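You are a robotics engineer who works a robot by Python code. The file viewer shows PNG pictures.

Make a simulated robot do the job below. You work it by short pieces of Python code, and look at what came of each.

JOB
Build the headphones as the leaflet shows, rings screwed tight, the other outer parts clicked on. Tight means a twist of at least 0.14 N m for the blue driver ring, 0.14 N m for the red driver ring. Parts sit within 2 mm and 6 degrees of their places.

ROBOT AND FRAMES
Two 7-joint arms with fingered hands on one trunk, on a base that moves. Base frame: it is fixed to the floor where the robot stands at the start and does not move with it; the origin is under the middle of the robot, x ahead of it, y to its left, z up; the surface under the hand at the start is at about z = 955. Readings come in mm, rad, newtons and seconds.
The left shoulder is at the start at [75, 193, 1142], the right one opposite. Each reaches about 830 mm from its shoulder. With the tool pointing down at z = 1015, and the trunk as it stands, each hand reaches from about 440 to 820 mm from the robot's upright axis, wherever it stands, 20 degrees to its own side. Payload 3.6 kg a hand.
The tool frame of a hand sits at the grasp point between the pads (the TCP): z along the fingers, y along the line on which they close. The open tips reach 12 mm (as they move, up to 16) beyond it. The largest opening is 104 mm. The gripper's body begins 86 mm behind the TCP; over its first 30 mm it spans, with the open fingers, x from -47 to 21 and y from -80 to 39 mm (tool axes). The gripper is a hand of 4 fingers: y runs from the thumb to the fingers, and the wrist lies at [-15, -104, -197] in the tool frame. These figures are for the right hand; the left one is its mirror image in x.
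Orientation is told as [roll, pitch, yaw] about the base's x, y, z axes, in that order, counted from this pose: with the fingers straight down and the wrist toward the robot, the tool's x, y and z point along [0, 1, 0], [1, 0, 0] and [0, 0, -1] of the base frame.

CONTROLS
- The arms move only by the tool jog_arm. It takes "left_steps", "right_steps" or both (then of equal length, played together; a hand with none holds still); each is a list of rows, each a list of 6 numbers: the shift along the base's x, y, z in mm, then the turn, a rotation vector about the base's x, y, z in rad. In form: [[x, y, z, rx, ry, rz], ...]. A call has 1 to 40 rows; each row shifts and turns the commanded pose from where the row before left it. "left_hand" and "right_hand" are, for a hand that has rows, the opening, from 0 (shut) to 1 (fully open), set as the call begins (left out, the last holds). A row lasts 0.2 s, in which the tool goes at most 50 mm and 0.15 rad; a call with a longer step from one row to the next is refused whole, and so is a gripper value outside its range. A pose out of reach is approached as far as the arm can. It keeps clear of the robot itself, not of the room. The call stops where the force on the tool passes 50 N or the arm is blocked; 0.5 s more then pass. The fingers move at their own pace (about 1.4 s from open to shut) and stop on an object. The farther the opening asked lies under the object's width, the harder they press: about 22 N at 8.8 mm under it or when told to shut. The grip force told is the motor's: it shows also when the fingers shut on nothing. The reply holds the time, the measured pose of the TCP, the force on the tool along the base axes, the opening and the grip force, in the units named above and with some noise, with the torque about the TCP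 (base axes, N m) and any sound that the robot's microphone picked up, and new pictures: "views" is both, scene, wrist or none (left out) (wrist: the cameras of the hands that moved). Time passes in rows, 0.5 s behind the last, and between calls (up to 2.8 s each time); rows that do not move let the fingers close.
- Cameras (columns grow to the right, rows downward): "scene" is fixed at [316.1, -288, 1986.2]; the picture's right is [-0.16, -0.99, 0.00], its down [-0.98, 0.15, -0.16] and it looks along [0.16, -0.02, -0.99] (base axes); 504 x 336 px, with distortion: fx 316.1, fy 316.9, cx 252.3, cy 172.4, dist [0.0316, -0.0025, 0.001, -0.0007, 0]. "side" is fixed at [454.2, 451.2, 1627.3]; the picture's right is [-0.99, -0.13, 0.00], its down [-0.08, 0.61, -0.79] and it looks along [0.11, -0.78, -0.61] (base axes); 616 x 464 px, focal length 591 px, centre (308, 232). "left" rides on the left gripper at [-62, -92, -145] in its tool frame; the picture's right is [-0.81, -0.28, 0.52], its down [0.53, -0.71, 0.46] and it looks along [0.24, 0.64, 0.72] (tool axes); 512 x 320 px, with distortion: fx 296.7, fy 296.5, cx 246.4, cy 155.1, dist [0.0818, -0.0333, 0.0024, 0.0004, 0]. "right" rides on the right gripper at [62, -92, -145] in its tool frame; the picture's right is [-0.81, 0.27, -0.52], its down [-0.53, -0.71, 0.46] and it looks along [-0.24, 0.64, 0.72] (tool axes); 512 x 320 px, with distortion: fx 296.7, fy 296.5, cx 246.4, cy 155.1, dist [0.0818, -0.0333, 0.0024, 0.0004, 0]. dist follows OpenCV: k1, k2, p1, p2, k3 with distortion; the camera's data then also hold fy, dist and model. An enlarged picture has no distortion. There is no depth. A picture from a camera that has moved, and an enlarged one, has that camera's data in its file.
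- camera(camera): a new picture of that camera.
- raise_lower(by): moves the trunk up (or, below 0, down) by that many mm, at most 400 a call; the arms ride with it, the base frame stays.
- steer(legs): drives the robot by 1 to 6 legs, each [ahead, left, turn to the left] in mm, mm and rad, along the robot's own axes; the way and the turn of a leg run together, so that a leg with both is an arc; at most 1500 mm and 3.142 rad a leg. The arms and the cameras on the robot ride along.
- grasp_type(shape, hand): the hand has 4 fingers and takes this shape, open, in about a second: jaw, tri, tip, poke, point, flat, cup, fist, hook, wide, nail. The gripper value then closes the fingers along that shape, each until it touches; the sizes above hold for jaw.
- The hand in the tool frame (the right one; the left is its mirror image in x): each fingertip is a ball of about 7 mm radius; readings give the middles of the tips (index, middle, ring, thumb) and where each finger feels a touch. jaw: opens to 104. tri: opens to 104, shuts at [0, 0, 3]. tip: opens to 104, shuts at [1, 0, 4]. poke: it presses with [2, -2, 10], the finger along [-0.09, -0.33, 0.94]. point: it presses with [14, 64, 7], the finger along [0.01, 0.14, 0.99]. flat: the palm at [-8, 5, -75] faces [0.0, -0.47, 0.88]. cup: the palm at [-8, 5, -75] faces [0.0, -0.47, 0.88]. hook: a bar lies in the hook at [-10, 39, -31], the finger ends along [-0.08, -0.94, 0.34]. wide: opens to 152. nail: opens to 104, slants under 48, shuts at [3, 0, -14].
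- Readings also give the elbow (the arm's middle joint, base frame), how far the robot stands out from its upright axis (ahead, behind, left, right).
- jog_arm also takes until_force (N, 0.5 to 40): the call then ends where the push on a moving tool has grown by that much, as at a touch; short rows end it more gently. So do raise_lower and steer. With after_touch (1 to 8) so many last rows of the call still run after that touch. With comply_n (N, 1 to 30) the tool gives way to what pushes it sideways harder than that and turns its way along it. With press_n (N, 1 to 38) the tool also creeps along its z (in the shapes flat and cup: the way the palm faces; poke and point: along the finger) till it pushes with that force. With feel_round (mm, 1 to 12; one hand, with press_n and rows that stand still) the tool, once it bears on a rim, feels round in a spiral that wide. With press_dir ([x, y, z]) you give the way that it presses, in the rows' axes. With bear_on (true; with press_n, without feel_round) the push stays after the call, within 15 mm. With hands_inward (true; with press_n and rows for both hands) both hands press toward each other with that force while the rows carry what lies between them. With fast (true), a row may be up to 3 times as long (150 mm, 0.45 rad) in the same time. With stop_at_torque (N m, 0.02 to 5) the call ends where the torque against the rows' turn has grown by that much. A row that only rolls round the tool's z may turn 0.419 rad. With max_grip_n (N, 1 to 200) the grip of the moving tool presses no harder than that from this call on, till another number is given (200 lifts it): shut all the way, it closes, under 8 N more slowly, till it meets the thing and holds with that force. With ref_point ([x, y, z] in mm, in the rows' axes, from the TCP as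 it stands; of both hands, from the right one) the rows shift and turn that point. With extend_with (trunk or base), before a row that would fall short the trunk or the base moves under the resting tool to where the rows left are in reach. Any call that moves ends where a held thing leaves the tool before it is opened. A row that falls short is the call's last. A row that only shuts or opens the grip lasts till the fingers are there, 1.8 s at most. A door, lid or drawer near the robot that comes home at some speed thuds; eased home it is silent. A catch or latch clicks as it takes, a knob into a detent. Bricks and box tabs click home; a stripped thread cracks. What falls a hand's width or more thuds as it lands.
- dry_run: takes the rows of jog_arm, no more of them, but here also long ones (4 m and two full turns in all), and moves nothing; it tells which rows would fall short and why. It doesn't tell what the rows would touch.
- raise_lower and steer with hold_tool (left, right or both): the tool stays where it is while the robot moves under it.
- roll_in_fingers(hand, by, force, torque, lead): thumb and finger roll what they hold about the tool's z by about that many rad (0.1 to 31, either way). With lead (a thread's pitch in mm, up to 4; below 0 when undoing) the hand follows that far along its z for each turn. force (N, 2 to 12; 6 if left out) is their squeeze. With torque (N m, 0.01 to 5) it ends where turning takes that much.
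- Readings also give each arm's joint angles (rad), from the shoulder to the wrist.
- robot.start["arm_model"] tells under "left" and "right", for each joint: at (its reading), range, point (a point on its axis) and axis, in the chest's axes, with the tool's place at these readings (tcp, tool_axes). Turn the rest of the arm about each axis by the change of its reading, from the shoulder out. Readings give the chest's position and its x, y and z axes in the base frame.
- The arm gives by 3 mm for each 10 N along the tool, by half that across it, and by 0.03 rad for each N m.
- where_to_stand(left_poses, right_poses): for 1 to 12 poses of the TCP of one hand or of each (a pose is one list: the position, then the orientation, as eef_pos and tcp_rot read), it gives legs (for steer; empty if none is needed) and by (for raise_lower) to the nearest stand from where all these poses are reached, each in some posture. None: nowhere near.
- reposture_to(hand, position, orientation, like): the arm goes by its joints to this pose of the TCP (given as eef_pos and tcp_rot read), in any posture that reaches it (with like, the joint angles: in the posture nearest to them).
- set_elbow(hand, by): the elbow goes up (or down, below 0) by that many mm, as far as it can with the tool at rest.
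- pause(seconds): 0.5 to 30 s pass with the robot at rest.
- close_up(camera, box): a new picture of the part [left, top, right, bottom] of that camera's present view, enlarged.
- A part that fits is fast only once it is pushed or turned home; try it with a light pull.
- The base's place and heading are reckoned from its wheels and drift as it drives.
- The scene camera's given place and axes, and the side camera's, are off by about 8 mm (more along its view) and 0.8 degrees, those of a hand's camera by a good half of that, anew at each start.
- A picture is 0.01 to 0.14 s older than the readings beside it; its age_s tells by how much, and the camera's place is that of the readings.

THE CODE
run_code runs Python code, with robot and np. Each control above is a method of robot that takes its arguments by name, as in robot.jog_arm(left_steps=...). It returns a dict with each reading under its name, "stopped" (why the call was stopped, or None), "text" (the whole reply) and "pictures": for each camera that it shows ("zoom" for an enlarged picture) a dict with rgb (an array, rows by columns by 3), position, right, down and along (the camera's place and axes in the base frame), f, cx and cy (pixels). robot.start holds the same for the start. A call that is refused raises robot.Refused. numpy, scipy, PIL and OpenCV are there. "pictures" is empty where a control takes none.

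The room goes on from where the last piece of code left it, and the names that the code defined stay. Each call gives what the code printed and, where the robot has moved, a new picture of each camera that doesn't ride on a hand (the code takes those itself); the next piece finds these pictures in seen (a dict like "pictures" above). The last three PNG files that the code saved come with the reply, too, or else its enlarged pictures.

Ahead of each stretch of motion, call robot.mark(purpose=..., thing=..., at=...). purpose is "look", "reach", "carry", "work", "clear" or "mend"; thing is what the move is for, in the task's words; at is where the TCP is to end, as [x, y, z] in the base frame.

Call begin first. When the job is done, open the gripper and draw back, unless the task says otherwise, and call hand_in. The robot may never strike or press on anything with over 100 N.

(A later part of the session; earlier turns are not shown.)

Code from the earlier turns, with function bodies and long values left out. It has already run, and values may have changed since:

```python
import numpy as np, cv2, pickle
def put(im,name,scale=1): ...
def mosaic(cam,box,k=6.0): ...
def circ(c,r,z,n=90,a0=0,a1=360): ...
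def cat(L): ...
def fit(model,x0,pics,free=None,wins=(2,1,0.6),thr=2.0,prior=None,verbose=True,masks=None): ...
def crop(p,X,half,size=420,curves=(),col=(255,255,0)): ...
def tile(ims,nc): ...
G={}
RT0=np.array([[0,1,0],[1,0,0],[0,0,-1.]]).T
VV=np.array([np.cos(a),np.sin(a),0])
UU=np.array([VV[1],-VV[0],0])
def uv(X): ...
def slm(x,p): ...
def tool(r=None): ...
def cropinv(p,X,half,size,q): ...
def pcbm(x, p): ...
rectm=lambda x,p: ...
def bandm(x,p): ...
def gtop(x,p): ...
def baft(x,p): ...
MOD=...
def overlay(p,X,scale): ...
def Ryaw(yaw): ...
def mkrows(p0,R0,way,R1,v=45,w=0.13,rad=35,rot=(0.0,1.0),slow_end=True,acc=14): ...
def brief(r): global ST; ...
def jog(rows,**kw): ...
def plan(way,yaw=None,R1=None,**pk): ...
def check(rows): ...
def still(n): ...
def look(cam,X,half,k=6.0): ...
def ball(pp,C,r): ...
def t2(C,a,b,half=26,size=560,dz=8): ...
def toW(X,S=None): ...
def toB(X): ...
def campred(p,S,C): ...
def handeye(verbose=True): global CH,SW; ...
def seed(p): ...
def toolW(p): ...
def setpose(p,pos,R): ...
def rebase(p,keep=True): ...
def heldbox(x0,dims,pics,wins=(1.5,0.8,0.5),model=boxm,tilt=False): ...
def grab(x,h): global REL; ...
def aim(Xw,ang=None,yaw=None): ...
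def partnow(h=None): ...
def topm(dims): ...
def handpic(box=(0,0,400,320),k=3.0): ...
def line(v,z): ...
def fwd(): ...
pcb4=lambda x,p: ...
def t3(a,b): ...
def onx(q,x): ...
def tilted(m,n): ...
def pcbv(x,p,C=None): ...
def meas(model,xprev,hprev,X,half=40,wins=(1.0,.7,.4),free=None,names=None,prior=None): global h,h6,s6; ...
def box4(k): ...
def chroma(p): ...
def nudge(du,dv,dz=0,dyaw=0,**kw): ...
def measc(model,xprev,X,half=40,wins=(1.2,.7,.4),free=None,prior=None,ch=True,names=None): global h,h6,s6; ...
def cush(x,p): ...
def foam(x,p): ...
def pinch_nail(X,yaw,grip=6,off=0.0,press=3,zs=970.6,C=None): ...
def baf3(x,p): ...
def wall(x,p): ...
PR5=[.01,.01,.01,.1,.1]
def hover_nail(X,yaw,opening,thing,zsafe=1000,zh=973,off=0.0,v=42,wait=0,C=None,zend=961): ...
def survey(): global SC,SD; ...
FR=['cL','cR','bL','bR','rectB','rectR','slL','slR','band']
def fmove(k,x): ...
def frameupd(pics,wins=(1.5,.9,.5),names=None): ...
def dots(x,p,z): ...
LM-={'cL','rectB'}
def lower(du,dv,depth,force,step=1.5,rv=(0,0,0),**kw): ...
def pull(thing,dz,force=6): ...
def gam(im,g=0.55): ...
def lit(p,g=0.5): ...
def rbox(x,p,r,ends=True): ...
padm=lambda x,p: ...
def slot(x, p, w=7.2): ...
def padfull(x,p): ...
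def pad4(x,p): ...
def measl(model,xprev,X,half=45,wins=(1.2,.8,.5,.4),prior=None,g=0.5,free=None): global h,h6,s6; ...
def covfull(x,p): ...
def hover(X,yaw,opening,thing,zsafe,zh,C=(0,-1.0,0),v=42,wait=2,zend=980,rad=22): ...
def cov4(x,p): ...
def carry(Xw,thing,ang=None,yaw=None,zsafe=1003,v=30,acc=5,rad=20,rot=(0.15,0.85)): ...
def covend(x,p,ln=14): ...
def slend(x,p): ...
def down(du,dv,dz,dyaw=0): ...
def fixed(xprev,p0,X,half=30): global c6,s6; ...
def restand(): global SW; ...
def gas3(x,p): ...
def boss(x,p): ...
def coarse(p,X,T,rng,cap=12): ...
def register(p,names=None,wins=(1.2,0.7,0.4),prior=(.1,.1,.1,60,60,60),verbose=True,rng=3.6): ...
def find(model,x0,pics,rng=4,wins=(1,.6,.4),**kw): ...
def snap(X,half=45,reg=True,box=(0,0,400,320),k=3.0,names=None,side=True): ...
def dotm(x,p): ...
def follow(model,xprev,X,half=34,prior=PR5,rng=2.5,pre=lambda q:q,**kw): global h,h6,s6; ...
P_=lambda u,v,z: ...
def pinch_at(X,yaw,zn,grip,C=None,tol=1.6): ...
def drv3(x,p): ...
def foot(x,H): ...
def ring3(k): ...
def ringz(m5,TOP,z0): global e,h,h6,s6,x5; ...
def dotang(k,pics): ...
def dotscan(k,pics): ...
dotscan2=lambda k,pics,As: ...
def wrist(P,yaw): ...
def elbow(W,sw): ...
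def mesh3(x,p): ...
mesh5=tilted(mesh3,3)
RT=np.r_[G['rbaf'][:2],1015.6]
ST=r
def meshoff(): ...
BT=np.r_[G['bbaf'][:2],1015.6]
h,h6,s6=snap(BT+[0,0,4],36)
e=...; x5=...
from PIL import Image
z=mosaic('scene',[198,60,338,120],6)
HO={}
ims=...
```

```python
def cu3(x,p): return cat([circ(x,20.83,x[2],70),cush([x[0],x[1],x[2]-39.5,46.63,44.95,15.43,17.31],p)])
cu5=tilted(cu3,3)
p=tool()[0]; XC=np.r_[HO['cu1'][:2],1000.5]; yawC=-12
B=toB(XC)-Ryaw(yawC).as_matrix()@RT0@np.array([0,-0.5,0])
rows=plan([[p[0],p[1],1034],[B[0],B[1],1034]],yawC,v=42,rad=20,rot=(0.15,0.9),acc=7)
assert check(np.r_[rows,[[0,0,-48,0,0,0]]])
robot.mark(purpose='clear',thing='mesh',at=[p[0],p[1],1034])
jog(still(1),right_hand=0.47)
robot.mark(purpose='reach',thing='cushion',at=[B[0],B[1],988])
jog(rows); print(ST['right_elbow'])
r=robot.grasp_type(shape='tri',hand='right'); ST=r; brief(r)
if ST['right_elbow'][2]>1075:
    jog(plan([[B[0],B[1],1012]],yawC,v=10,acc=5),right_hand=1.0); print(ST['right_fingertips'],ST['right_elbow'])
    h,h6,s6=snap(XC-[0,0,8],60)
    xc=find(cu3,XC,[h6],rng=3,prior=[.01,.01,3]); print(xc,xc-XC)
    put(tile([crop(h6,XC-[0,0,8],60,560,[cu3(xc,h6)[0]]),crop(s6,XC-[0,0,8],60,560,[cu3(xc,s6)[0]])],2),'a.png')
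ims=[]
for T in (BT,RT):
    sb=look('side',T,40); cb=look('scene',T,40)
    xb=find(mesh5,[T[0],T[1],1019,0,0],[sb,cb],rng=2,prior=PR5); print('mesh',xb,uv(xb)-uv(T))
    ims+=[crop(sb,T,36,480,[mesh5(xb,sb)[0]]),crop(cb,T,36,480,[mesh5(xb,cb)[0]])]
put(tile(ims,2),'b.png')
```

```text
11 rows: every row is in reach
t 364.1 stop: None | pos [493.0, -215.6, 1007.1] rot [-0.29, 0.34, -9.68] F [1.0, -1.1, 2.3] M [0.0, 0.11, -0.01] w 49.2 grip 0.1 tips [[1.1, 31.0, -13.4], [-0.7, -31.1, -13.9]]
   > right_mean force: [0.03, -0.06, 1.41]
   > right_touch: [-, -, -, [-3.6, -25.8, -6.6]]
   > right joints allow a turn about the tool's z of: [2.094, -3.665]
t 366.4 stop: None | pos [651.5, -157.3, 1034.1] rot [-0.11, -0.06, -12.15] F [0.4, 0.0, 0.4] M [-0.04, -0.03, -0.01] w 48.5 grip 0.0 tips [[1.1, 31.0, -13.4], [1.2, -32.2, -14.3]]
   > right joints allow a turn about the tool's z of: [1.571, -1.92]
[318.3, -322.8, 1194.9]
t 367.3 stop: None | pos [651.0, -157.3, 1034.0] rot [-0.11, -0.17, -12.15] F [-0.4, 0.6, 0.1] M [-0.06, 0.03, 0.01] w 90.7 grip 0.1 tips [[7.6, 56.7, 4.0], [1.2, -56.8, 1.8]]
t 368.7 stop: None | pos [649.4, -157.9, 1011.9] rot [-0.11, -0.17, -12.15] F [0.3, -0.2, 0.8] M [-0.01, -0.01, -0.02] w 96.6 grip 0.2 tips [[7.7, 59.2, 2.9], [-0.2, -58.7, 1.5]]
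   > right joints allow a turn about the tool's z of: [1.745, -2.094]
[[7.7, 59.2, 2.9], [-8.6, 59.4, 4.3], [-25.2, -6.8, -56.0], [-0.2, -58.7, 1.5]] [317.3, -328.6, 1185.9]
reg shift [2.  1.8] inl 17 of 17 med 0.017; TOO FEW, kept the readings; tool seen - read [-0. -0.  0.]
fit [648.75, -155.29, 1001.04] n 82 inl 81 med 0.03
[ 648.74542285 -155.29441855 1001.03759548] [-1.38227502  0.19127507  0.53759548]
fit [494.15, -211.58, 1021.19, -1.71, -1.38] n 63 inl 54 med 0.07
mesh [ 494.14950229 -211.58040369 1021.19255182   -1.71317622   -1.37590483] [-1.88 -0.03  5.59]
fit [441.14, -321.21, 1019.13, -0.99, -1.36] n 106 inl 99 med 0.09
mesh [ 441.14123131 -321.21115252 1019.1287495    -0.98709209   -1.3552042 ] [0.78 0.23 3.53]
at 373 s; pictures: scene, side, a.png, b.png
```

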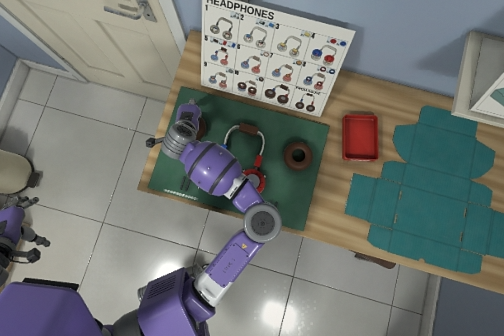

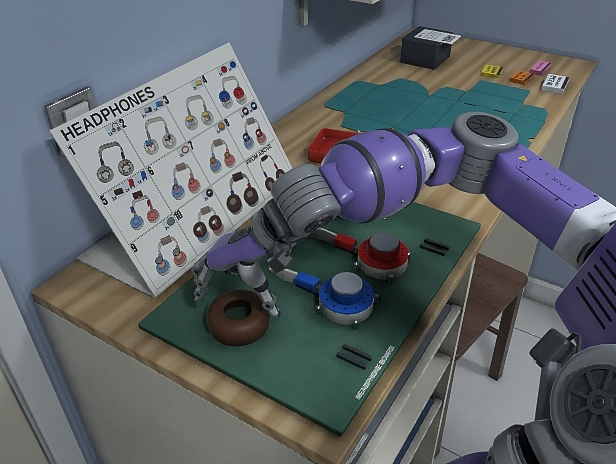

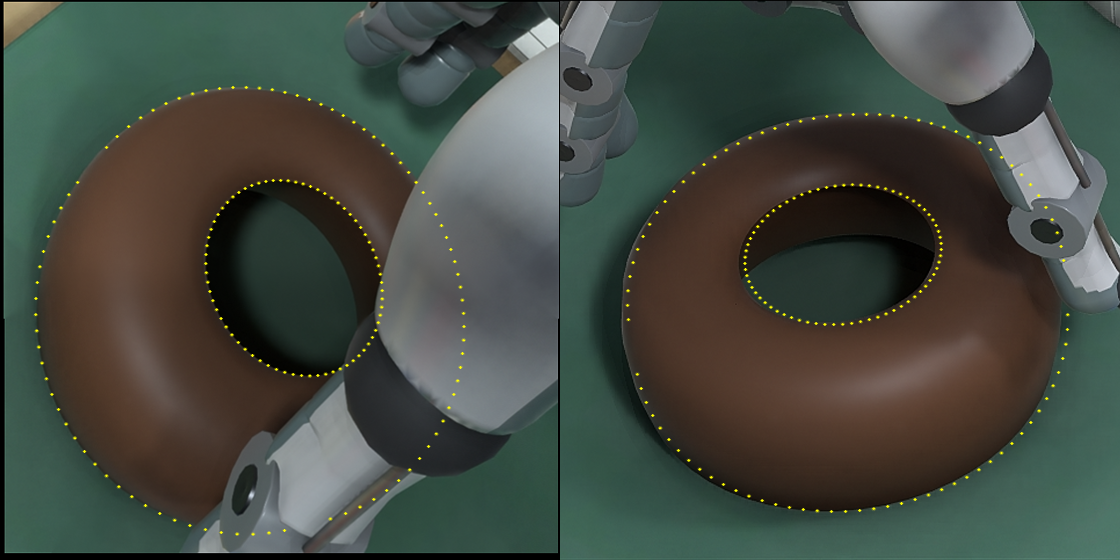

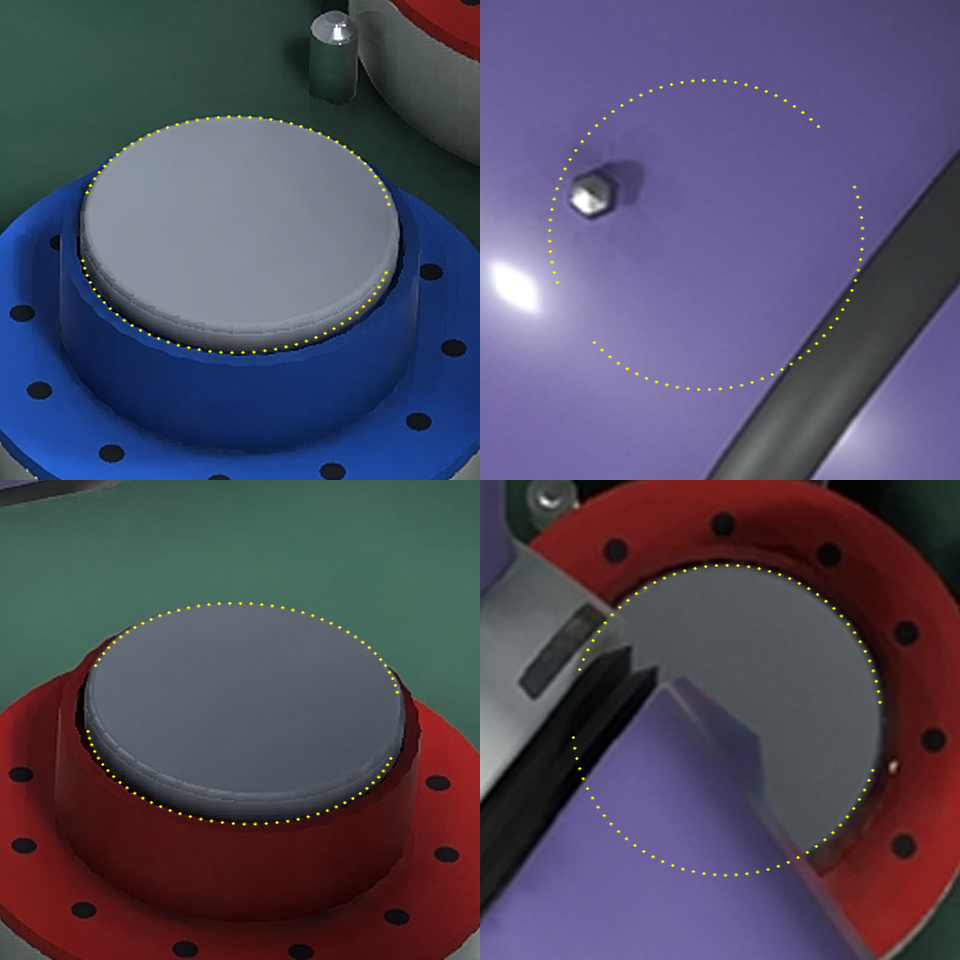

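```python
CT=(-0.3,-0.3,0)
ok=pinch_at(xc,yawC,xc[2]-9.8+6.8,16,C=CT); print(ST['right_fingertips'])
h,h6,s6=snap(XC-[0,0,8],60)
x5=find(cu5,[*xc[:3],0,0],[h6],rng=2.5,prior=[.01,.01,3,.5,.5]); print(x5); grab(x5[:3],h)
put(tile([crop(h6,XC-[0,0,8],60,560,[cu5(x5,h6)[0]]),crop(s6,XC-[0,0,8],60,560,[cu5(x5,s6)[0]])],2),'a.png')
```

```text
correction [-0.17  1.12] gap 22.8
t 377.1 stop: None | pos [650.3, -156.5, 987.0] rot [0.52, 0.34, -12.09] F [-0.5, -0.4, -0.3] M [0.02, 0.01, 0.02] w 96.6 grip 0.0 tips [[7.7, 59.2, 2.9], [-0.2, -58.7, 1.5]]
   > right joints allow a turn about the tool's z of: [1.745, -1.92]
t 378.1 stop: None | pos [650.2, -156.4, 987.1] rot [0.52, 0.34, -12.09] F [-0.5, 0.8, -0.2] M [0.0, -0.01, 0.02] w 88.3 grip 14.5 tips [[8.9, 52.7, 4.0], [-0.2, -53.6, 3.8]]
   > right_mean force: [0.18, -0.05, 0.16]
   > right_touch: [[7.0, 45.7, 2.4], [-7.7, 45.0, 3.4], -, [-1.5, -47.3, 1.1]]
   > right joints allow a turn about the tool's z of: [1.745, -1.92]
[[8.9, 52.7, 4.0], [-9.1, 51.3, 4.4], [-25.2, -6.8, -56.0], [-0.2, -53.6, 3.8]]
reg shift [-3.6 -3.6] inl 0 of 0 med nan; TOO FEW, kept the readings; tool seen - read [ 0. -0. -0.]
fit [648.34, -154.95, 1000.68, 0.68, -0.99] n 70 inl 68 med 0.04
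[ 648.34301619 -154.94897636 1000.68215496    0.68419583   -0.99424086]
in tool [ -0.49  -1.69 -11.25] 0
at 378 s; pictures: scene, side, a.png
```

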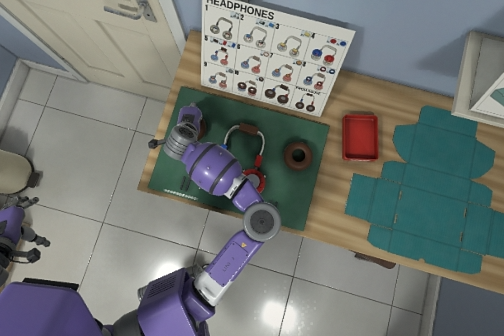

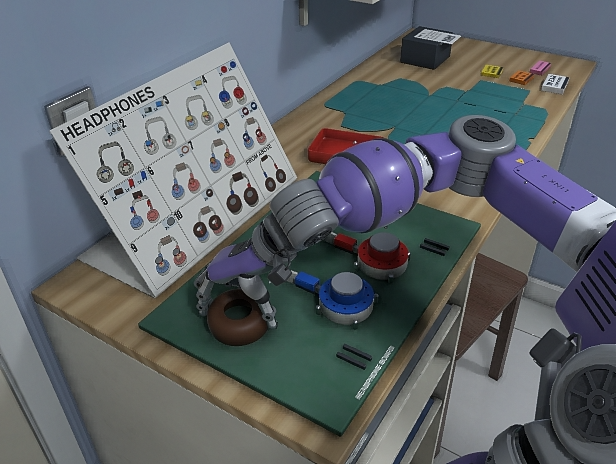

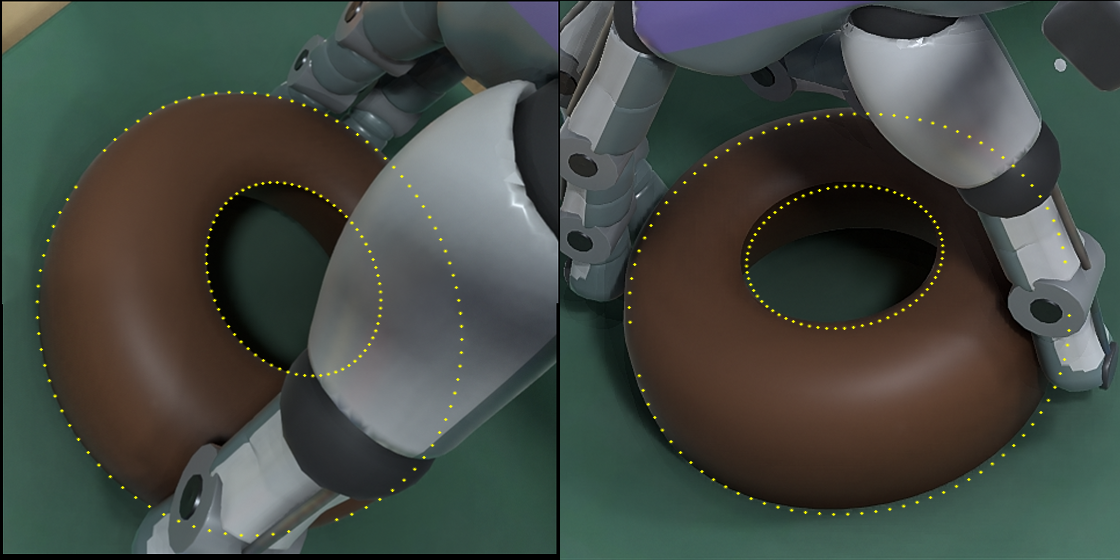

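```python
CB=np.r_[G['bbaf'][:2],1020.3]
carry(CB+[0,0,26],'cushion',yaw=-10,zsafe=1054,v=30,acc=5); print(ST['right_elbow'])
print(LM, 'wL' in MOD, 'wL' in FR)
h,h6,s6=snap(CB+[0,0,5],68)
x5=find(cu5,[*partnow(h)[:3],0,0],[h6,s6],rng=3,prior=PR5); e=uv(foot(x5,25))-uv(CB); print(x5.round(2),e)
put(tile([crop(h6,CB+[0,0,5],68,600,[cu5(x5,h6)[0]]),crop(s6,CB+[0,0,5],68,600,[cu5(x5,s6)[0]])],2),'a.png')
put(crop(h,CB,130,700,[MOD[k](G[k],h)[0] for k in LM]),'b.png')
```

```text
14 rows: every row is in reach
t 381.4 stop: None | pos [495.2, -216.4, 1034.6] rot [-0.29, -0.11, -10.03] F [0.5, -0.2, 1.0] M [-0.01, 0.01, 0.0] w 86.3 grip 16.5 tips [[9.3, 50.1, 4.4], [1.0, -50.0, 2.7]]
   > right_touch: [[8.0, 44.6, 3.4], [-8.9, 45.0, 3.2], -, [-1.3, -46.6, 3.9]]
   > right joints allow a turn about the tool's z of: [0.873, -3.665]
[183.7, -395.0, 1134.1]
{'pad', 'rcov', 'bar2', 'rdots', 'bar4', 'bcov', 'bar3', 'bdots', 'bar1'} True False
reg shift [ 0.4 -1. ] inl 131 of 135 med 0.053; tool seen - read [-0.62 -0.11 -1.08]
fit [495.03, -216.6, 1046.35, 1.12, 0.01] n 127 inl 118 med 0.07
[ 495.03 -216.6  1046.35    1.12    0.01] [2.32 3.34 1.05]
at 381 s; pictures: scene, side, a.png, b.png
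```

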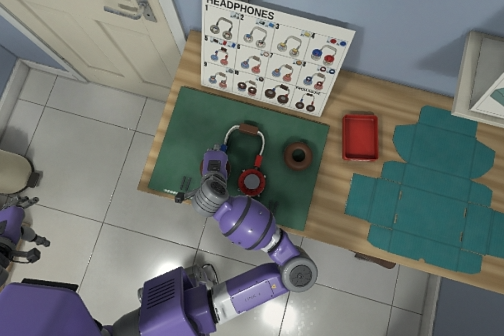

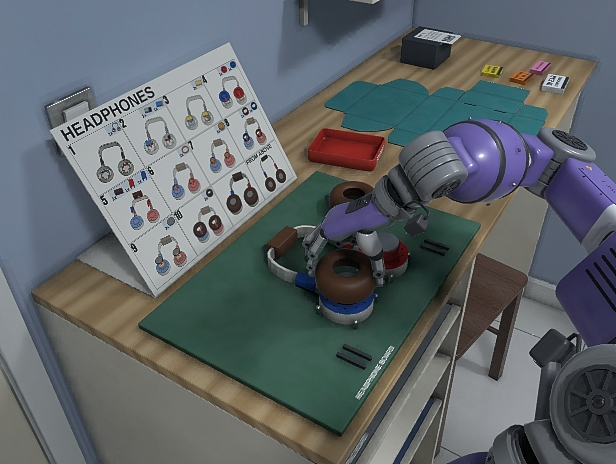

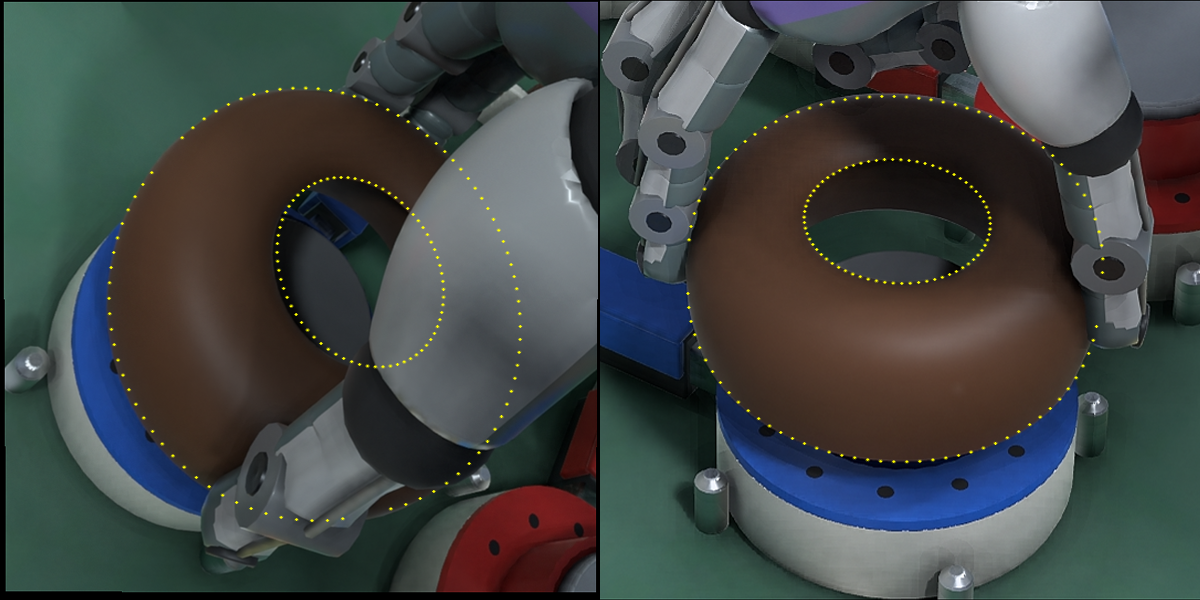

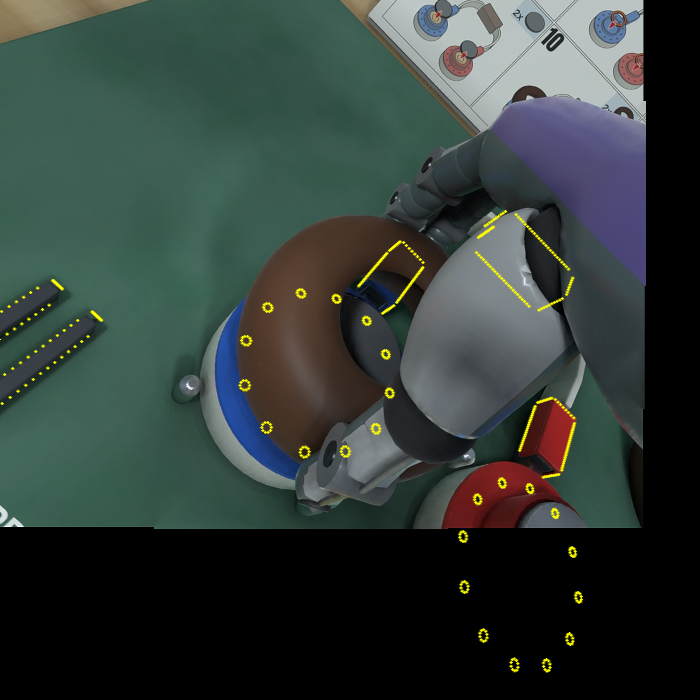

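```python
survey(); frameupd([SC,SD]); CB=np.r_[G['bbaf'][:2],1020.3]
def cuerr():
    global e
    e=uv(foot(x5,26))-uv(CB); print('cushion',x5.round(2),'skirt off',e[:2],'hole above its end',round(x5[2]-CB[2],2))
def down2(du,dv,dz,rv=(0,0,0),**kw):
    d=du*UU+dv*VV; rv=np.array(rv,float)
    return jog([[d[0]*.6,d[1]*.6,dz*.1,*(rv*.6)],[d[0]*.4,d[1]*.4,dz*.25,*(rv*.4)],[0,0,dz*.35,0,0,0],[0,0,dz*.3,0,0,0],[0]*6],**kw)
cuerr()
c=uv(foot(x5,11))-uv(CB)   # the point at the TCP's height
down2(-c[0]*.95,-c[1]*.95,-6.5,rv=-np.radians(x5[3]*.8)*UU)
x5=follow(cu5,x5,CB+[0,0,0],68); cuerr()
put(tile([crop(h6,CB,68,600,[cu5(x5,h6)[0]]),crop(s6,CB,68,600,[cu5(x5,s6)[0]])],2),'a.png')
```

```text
fit [0.03, 0.04, 0.01] n 534 inl 492 med 0.09
cups at [-59.67   1.68] [59.38 -1.27] angle -25.95
cushion [ 495.03 -216.6  1046.35    1.12    0.01] skirt off [2.37 3.36] hole above its end 26.05
t 382.4 stop: None | pos [494.0, -212.3, 1028.3] rot [0.17, 0.69, -9.74] F [0.2, 0.2, -0.7] M [-0.02, -0.02, 0.0] w 86.2 grip 16.2 tips [[9.3, 50.1, 4.4], [1.0, -50.0, 2.7]]
   > right_touch: [[7.9, 45.2, 3.1], [-8.8, 45.3, 2.2], -, [-0.8, -46.6, 4.3]]
   > right joints allow a turn about the tool's z of: [0.873, -3.665]
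reg shift [0. 0.] inl 116 of 129 med 0.063; tool seen - read [ 0.35  0.03 -0.33]
moved [-3.73 -1.96 -5.52]
fit [494.35, -211.98, 1040.86, 1.85, -1.43] n 139 inl 126 med 0.08
cushion [ 494.35 -211.98 1040.86    1.85   -1.43] skirt off [-0.9   1.16] hole above its end 20.56
at 382 s; pictures: scene, side, a.png
```

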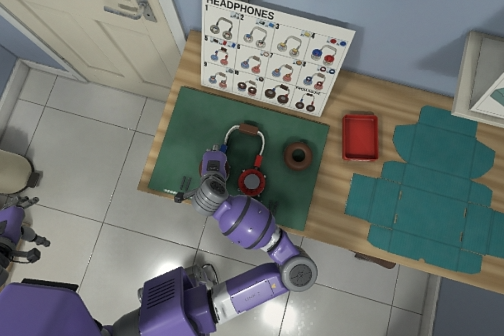

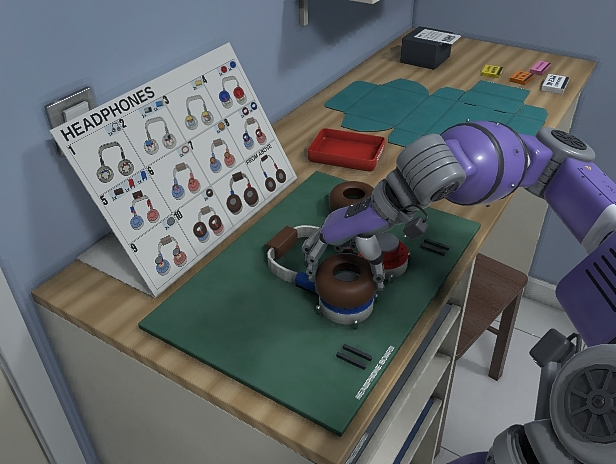

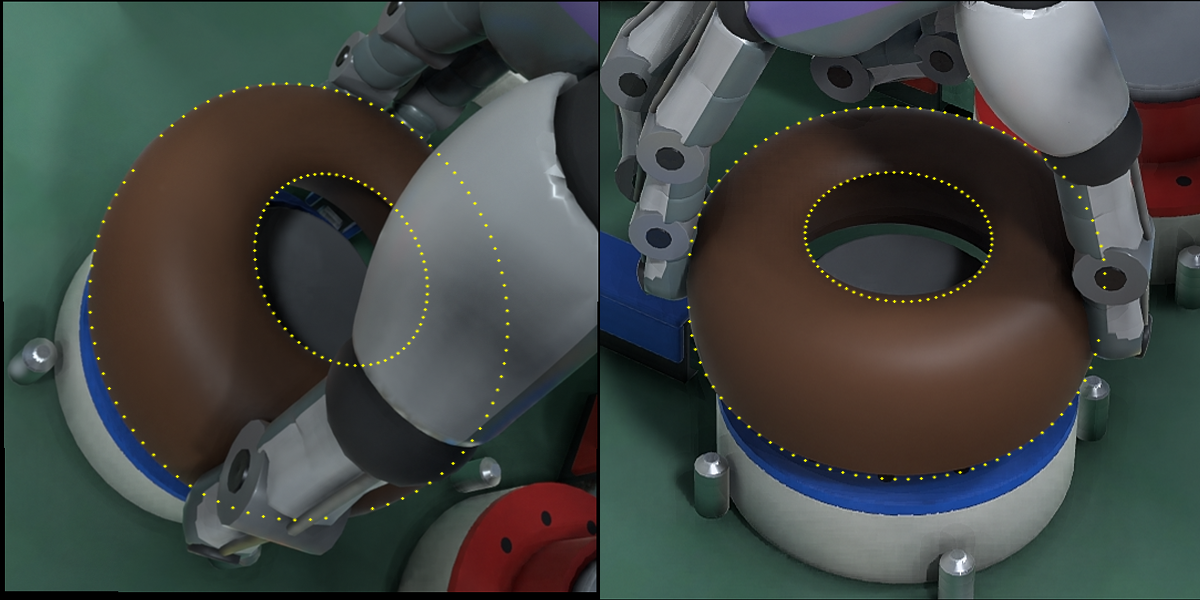

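```python
def hole3(x,p):
    pos=p.pose()[0]; a=np.degrees(np.arctan2(x[1]-pos[1],x[0]-pos[0])); return circ(x,20.83,x[2],70,a-125,a+125)
hole5=tilted(hole3,3)
def sil3(x,p): return cush([x[0],x[1],x[2]-39.5,46.63,44.95,15.43,17.31],p)
xa=fit(hole5,x5,[h6,s6],wins=(1,.6,.4)); print(uv(xa)-uv(CB),uv(foot(xa,26))-uv(CB))
xb=fit(sil3,x5[:3],[h6,s6],wins=(1,.6,.4)); print(uv(xb)-uv(CB))
xb=fit(sil3,np.r_[x5[:2],xa[2]],[h6,s6],free=[0,1],wins=(1,.6,.4)); print(uv(xb)-uv(CB))
# the same fits on the cushion that still lies on the mat, as a control
c2=np.r_[HO['cu2'][:2],1000.5]
xa2=fit(hole5,np.r_[c2,0,0],[SC,SD],wins=(1,.6,.4)); xb2=fit(sil3,c2,[SC,SD],wins=(1,.6,.4))
put(tile([crop(h6,xa[:3],28,600,[hole5(xa,h6)[0]]),crop(s6,xa[:3],28,600,[hole5(xa,s6)[0]])],2),'a.png')
```

```text
fit [494.51, -212.28, 1041.02, 0.9, -0.26] n 79 inl 78 med 0.02
[-1.34  0.59 20.72] [-1.22  0.99 -5.27]
fit [494.48, -212.28, 1041.19] n 66 inl 60 med 0.1
[-1.33  0.56 20.89]
fit [494.49, -212.33, 1041.02] n 60 inl 56 med 0.12
[-1.29  0.59 20.72]
fit [502.46, -480.93, 1000.75, 0.04, 0.18] n 132 inl 130 med 0.03
fit [502.57, -481.17, 1001.11] n 104 inl 93 med 0.09
at 382 s; pictures: a.png
```

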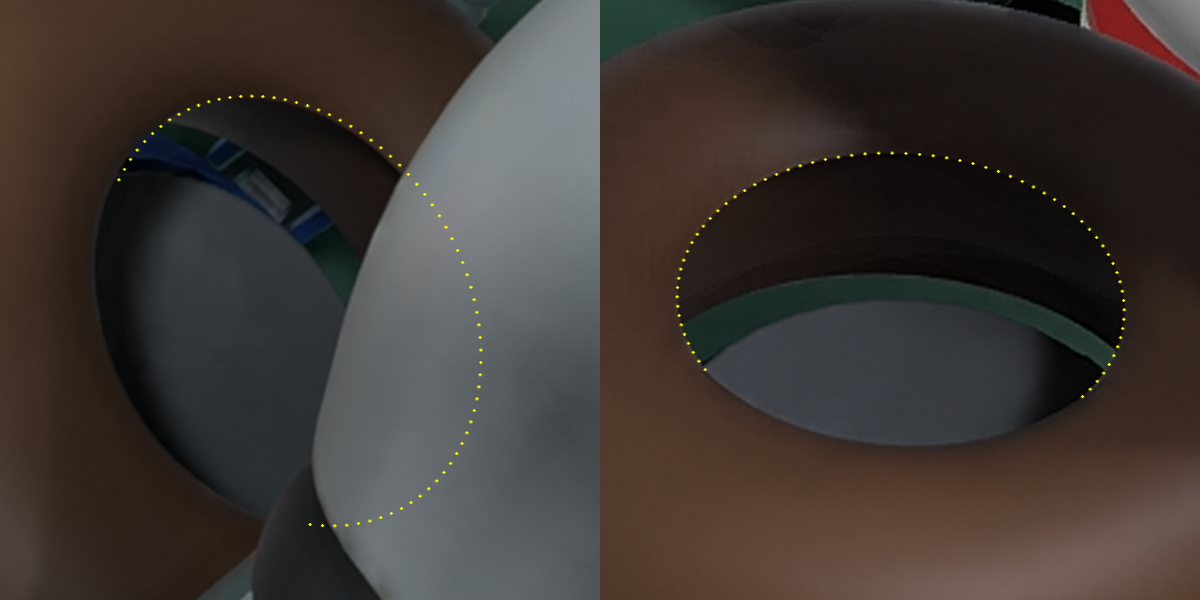

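```python
x5=xa
r=jog([[*( (1.15*UU-0.65*VV)*.6)[:2],-0.6,0,0,0],[*((1.15*UU-0.65*VV)*.4)[:2],-1.9,0,0,0],[0,0,-3.2,0,0,0],[0,0,-3.2,0,0,0],[0,0,-2.2,0,0,0],[0]*6],until_force=4)
x5=follow(hole5,x5,CB,68); cuerr()
xb=fit(sil3,x5[:3],[h6,s6],free=[0,1],wins=(1,.6,.4)); print(uv(xb)-uv(CB))
put(tile([crop(h6,CB,68,600,[hole5(x5,h6)[0],sil3(xb,h6)[0]]),crop(s6,CB,68,600,[hole5(x5,s6)[0],sil3(xb,s6)[0]])],2),'a.png')
```

```text
t 383.9 stop: None | pos [491.9, -212.9, 1017.7] rot [0.23, 0.8, -9.68] F [-0.1, 0.5, -0.5] M [0.0, 0.03, -0.03] w 86.2 grip 16.8 tips [[9.1, 49.3, 4.2], [-0.8, -50.5, 2.8]]
   > right_touch: [[7.9, 45.0, 3.3], [-8.5, 45.0, 2.8], -, [-1.5, -48.1, 3.4]]
   > right joints allow a turn about the tool's z of: [2.094, -3.665]
reg shift [1.  0.6] inl 123 of 130 med 0.044; tool seen - read [ 0.59  1.27 -0.32]
moved [  0.2   -1.95 -10.52]
fit [492.6, -211.92, 1030.32, 0.83, -0.67] n 81 inl 76 med 0.03
cushion [ 492.6  -211.92 1030.32    0.83   -0.67] skirt off [-0.57 -0.92] hole above its end 10.02
fit [492.57, -211.85, 1030.32] n 55 inl 46 med 0.13
[-0.92 -1.36 10.02]
at 384 s; pictures: scene, side, a.png
```

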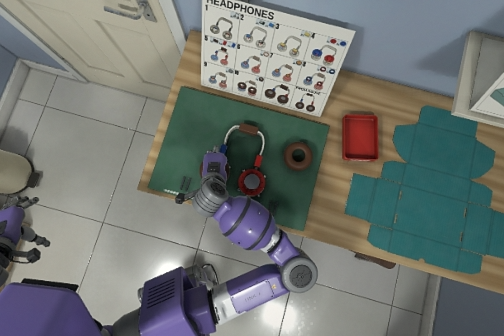

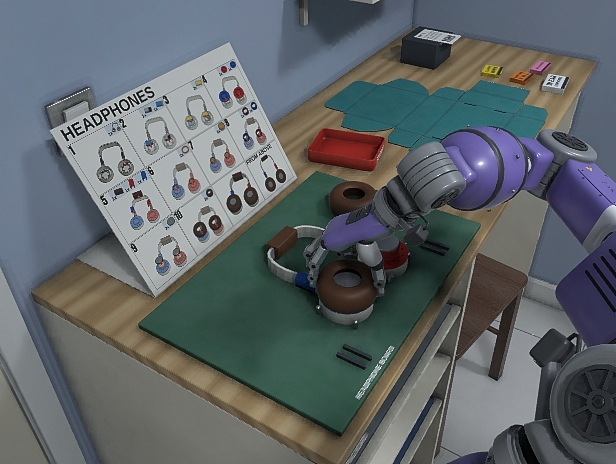

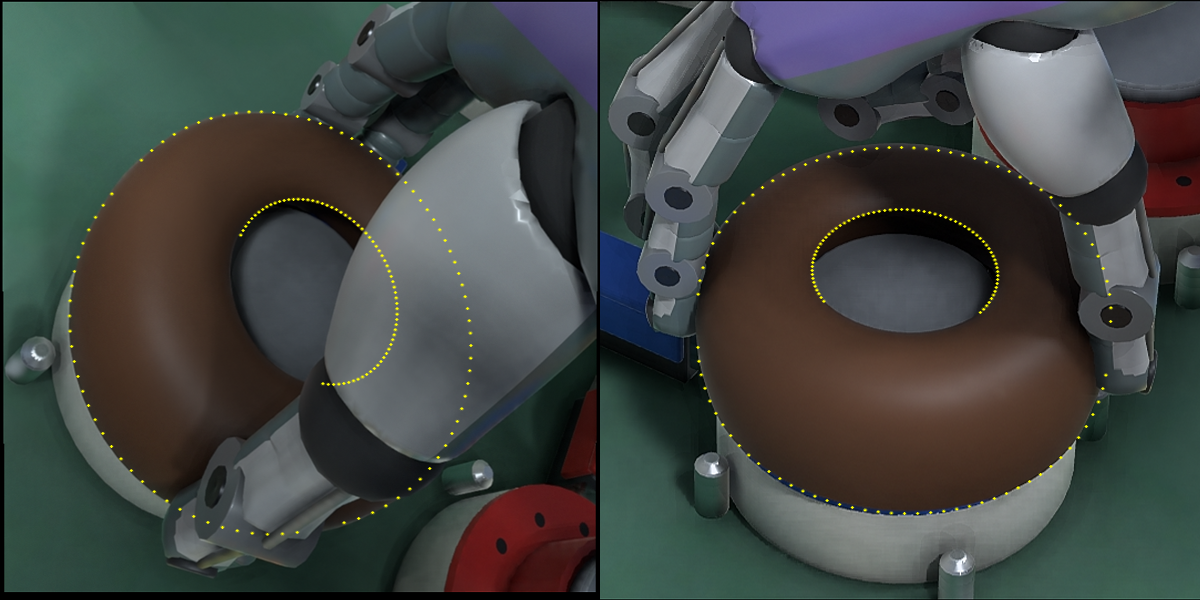

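```python
p=tool()[0]; robot.mark(purpose='work',thing='cushion',at=[p[0]+.6,p[1]-.9,p[2]-10])
r=lower(0.6,0.85,15,8,step=1.5)
x5=follow(hole5,x5,CB,68); cuerr()
put(tile([crop(h6,CB,68,600,[hole5(x5,h6)[0]]),crop(s6,CB,68,600,[hole5(x5,s6)[0]])],2),'a.png')
```

```text
t 386.7 stop: stopped in row 11 (right hand): the force on the tool changed by as much as was asked; the commanded pose now lies on the row's line, as far along as the tool got | pos [492.9, -212.4, 1009.3] rot [0.11, 1.03, -9.68] F [0.8, 0.2, 1.9] M [0.04, 0.2, 0.07] w 86.5 grip 15.6 tips [[8.6, 50.6, 4.6], [-0.8, -50.5, 2.8]]
   > right_touch: [[8.0, 45.1, 2.2], [-7.4, 46.0, 4.1], -, [-1.5, -46.5, 4.1]]
   > right joints allow a turn about the tool's z of: [2.094, -3.665]
   > heard: snap
   > stopped in row 11 (right hand): the force on the tool changed by as much as was asked; the commanded pose now lies on the row's line, as far along as the tool got
reg shift [0.  0.8] inl 115 of 121 med 0.057; tool seen - read [0.34 0.69 1.07]
moved [-0.23  0.72 -6.97]
fit [493.33, -212.47, 1022.44, 0.07, -0.47] n 88 inl 88 med 0.03
cushion [ 493.33 -212.47 1022.44    0.07   -0.47] skirt off [-0.47 -0.37] hole above its end 2.14
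at 387 s; pictures: scene, side, a.png
```

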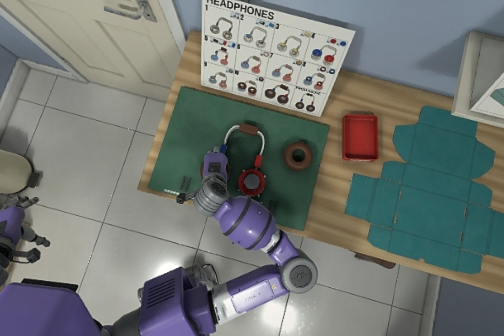

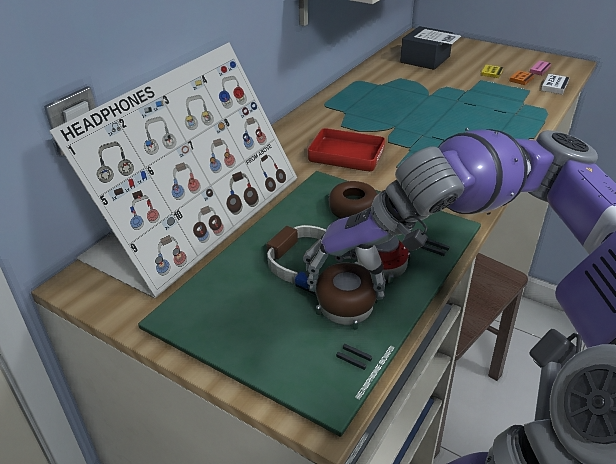

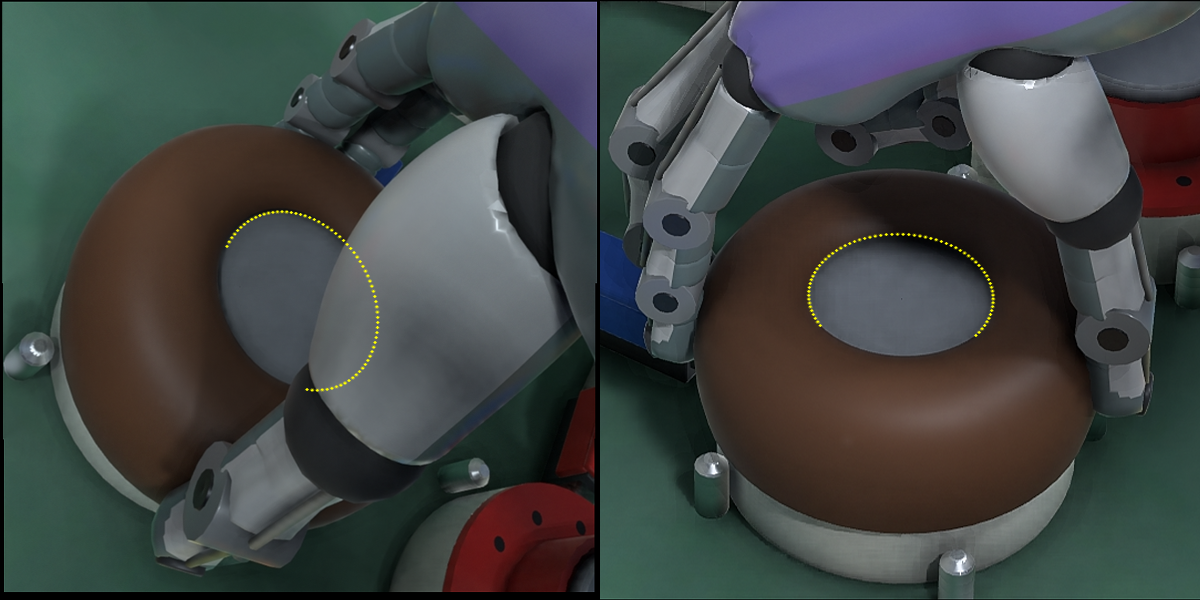

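```python
s6a=s6; xa=x5.copy()
r=pull('cushion',3.2,6)
x5=follow(hole5,x5,CB,68); cuerr()
put(tile([crop(s6a,CB,68,600,[hole5(xa,s6a)[0]]),crop(s6,CB,68,600,[hole5(x5,s6)[0]])],2),'a.png')
```

```text
t 387.8 stop: None | pos [491.8, -213.0, 1011.2] rot [0.23, 0.74, -9.57] F [0.8, 0.5, -1.4] M [0.03, 0.07, 0.13] w 86.5 grip 16.0 tips [[8.6, 50.6, 4.6], [-0.3, -49.8, 3.1]]
   > right_mean force: [1.12, 0.3, -1.48]
   > right_touch: [[8.4, 44.3, 3.4], [-8.3, 46.1, 4.0], -, [-1.3, -46.3, 3.7]]
   > right joints allow a turn about the tool's z of: [2.094, -3.665]
reg shift [1. 1.] inl 110 of 115 med 0.045; tool seen - read [0.91 1.45 0.41]
moved [ 0.07 -0.54  1.24]
fit [492.7, -212.31, 1024.1, 0.24, 0.2] n 69 inl 68 med 0.03
cushion [ 492.7  -212.31 1024.1     0.24    0.2 ] skirt off [-0.65 -0.93] hole above its end 3.8
at 388 s; pictures: scene, side, a.png
```

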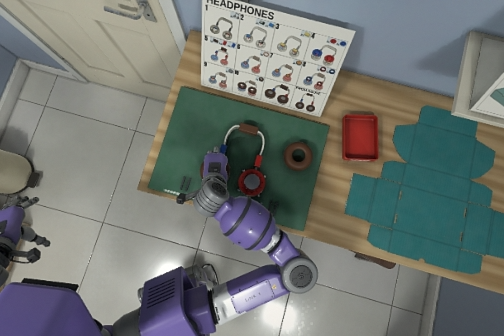

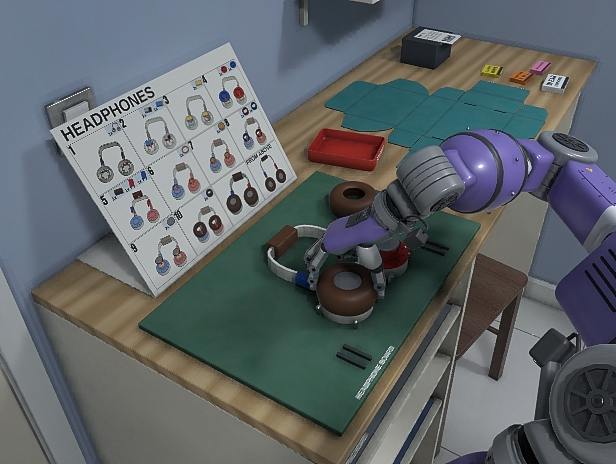

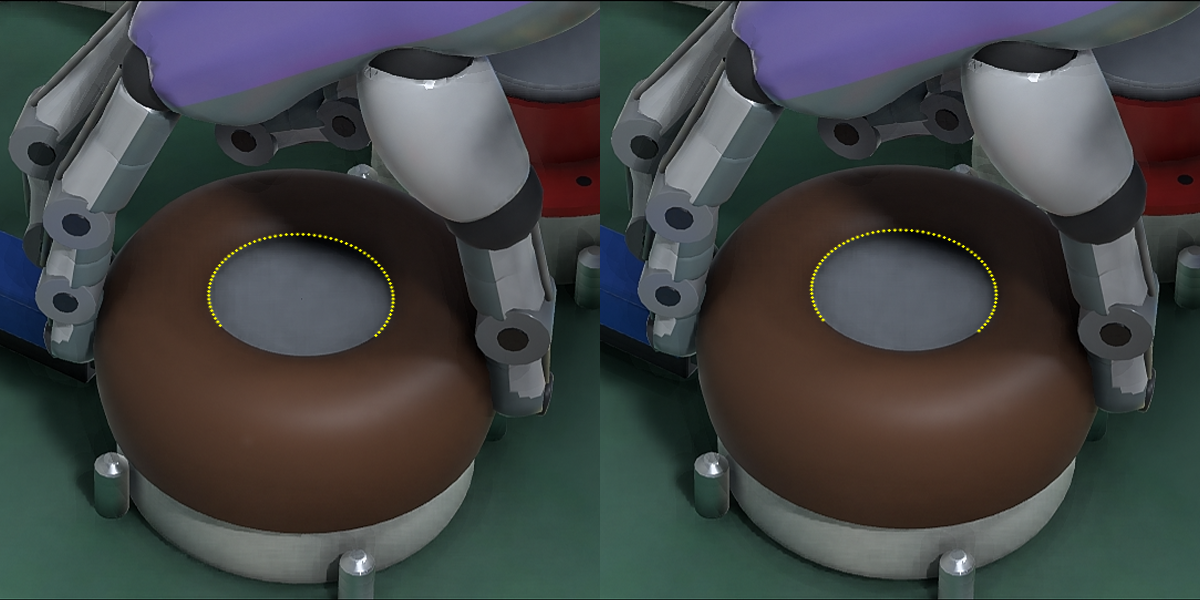

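```python
p=tool()[0]
robot.mark(purpose='clear',thing='cushion',at=[p[0],p[1],1048])
jog([[0.2,-0.1,-1.1,0,0,0],[0.1,-0.1,-1.1,0,0,0]])
jog(still(1),right_hand=1.0)
XC=np.r_[HO['cu2'][:2],1000.6]; yawC=-25
B=hover(XC,yawC,1.0,'cushion',1050,1012,C=CT,wait=0,zend=988); print(ST['right_elbow'])
h,h6,s6=snap(XC-[0,0,8],60)
xc=find(cu3,XC,[h6],rng=3,prior=[.01,.01,3]); print(xc,xc-XC)
put(tile([crop(h6,XC-[0,0,8],60,560,[cu3(xc,h6)[0]]),crop(s6,XC-[0,0,8],60,560,[cu3(xc,s6)[0]])],2),'a.png')
LM.discard('bdots')
survey(); frameupd([SC,SD]); CB=np.r_[G['bbaf'][:2],1020.3]; RT=np.r_[G['rbaf'][:2],1015.6]
xb=find(hole5,[CB[0],CB[1],1022.4,0,0],[SC,SD],rng=2,prior=PR5); print('blue cushion',xb.round(2),uv(xb)-uv(CB))
xm=find(mesh5,[RT[0],RT[1],1019.2,0,0],[SC,SD],rng=2,prior=PR5); print('red mesh',xm.round(2),uv(xm)-uv(RT))
put(tile([crop(SD,CB,60,480,[hole5(xb,SD)[0]]),crop(SC,CB,60,480,[hole5(xb,SC)[0]]),crop(SD,RT,50,480,[mesh5(xm,SD)[0]]),crop(SC,RT,50,480,[mesh5(xm,SC)[0]])],2),'b.png')
```

```text
t 388.5 stop: None | pos [492.8, -212.6, 1009.7] rot [0.23, 0.86, -9.57] F [0.7, 0.3, -1.2] M [0.01, 0.11, 0.08] w 86.4 grip 16.1 tips [[8.6, 50.6, 4.6], [-0.3, -49.8, 3.1]]
   > right_touch: [[8.3, 45.6, 3.3], [-8.2, 45.2, 4.0], -, [-0.5, -46.6, 4.5]]
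   > right joints allow a turn about the tool's z of: [2.094, -3.665]
t 389.9 stop: None | pos [492.7, -212.6, 1010.2] rot [0.17, 0.74, -9.8] F [-0.7, 0.0, -0.8] M [-0.03, 0.02, 0.01] w 96.5 grip 0.0 tips [[8.9, 59.2, 2.8], [0.0, -58.7, 2.7]]
   > right_mean force: [0.44, -0.08, -0.24]
   > right joints allow a turn about the tool's z of: [2.094, -3.665]
14 rows: every row is in reach
t 393.1 stop: None | pos [502.3, -485.1, 1012.1] rot [-0.23, 0.17, -25.1] F [-0.9, -0.3, -1.1] M [0.06, -0.02, 0.0] w 96.5 grip 0.1 tips [[8.9, 59.2, 2.8], [0.0, -58.7, 2.7]]
   > right joints allow a turn about the tool's z of: [2.443, -1.396]
[138.3, -396.8, 1098.9]
reg shift [-1.8 -0.4] inl 48 of 48 med 0.021; TOO FEW, kept the readings; tool seen - read [-0.  0.  0.]
fit [502.48, -479.87, 1001.08] n 92 inl 91 med 0.03
[ 502.47737835 -479.86582608 1001.08029427] [0.00959262 1.07321324 0.48029427]
fit [-0.12, 0.04, 0.1] n 572 inl 533 med 0.1
cups at [-59.66   1.46] [59.4 -1.3] angle -25.85
fit [493.05, -212.94, 1021.66, 0.81, -0.99] n 110 inl 106 med 0.04
blue cushion [ 493.05 -212.94 1021.66    0.81   -0.99] [-0.14 -0.25  1.36]
fit [440.55, -320.34, 1019.97, 0.7, -0.57] n 112 inl 96 med 0.08
red mesh [ 440.55 -320.34 1019.97    0.7    -0.57] [ 0.27 -0.68  4.37]
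at 401 s; pictures: scene, side, a.png, b.png
```

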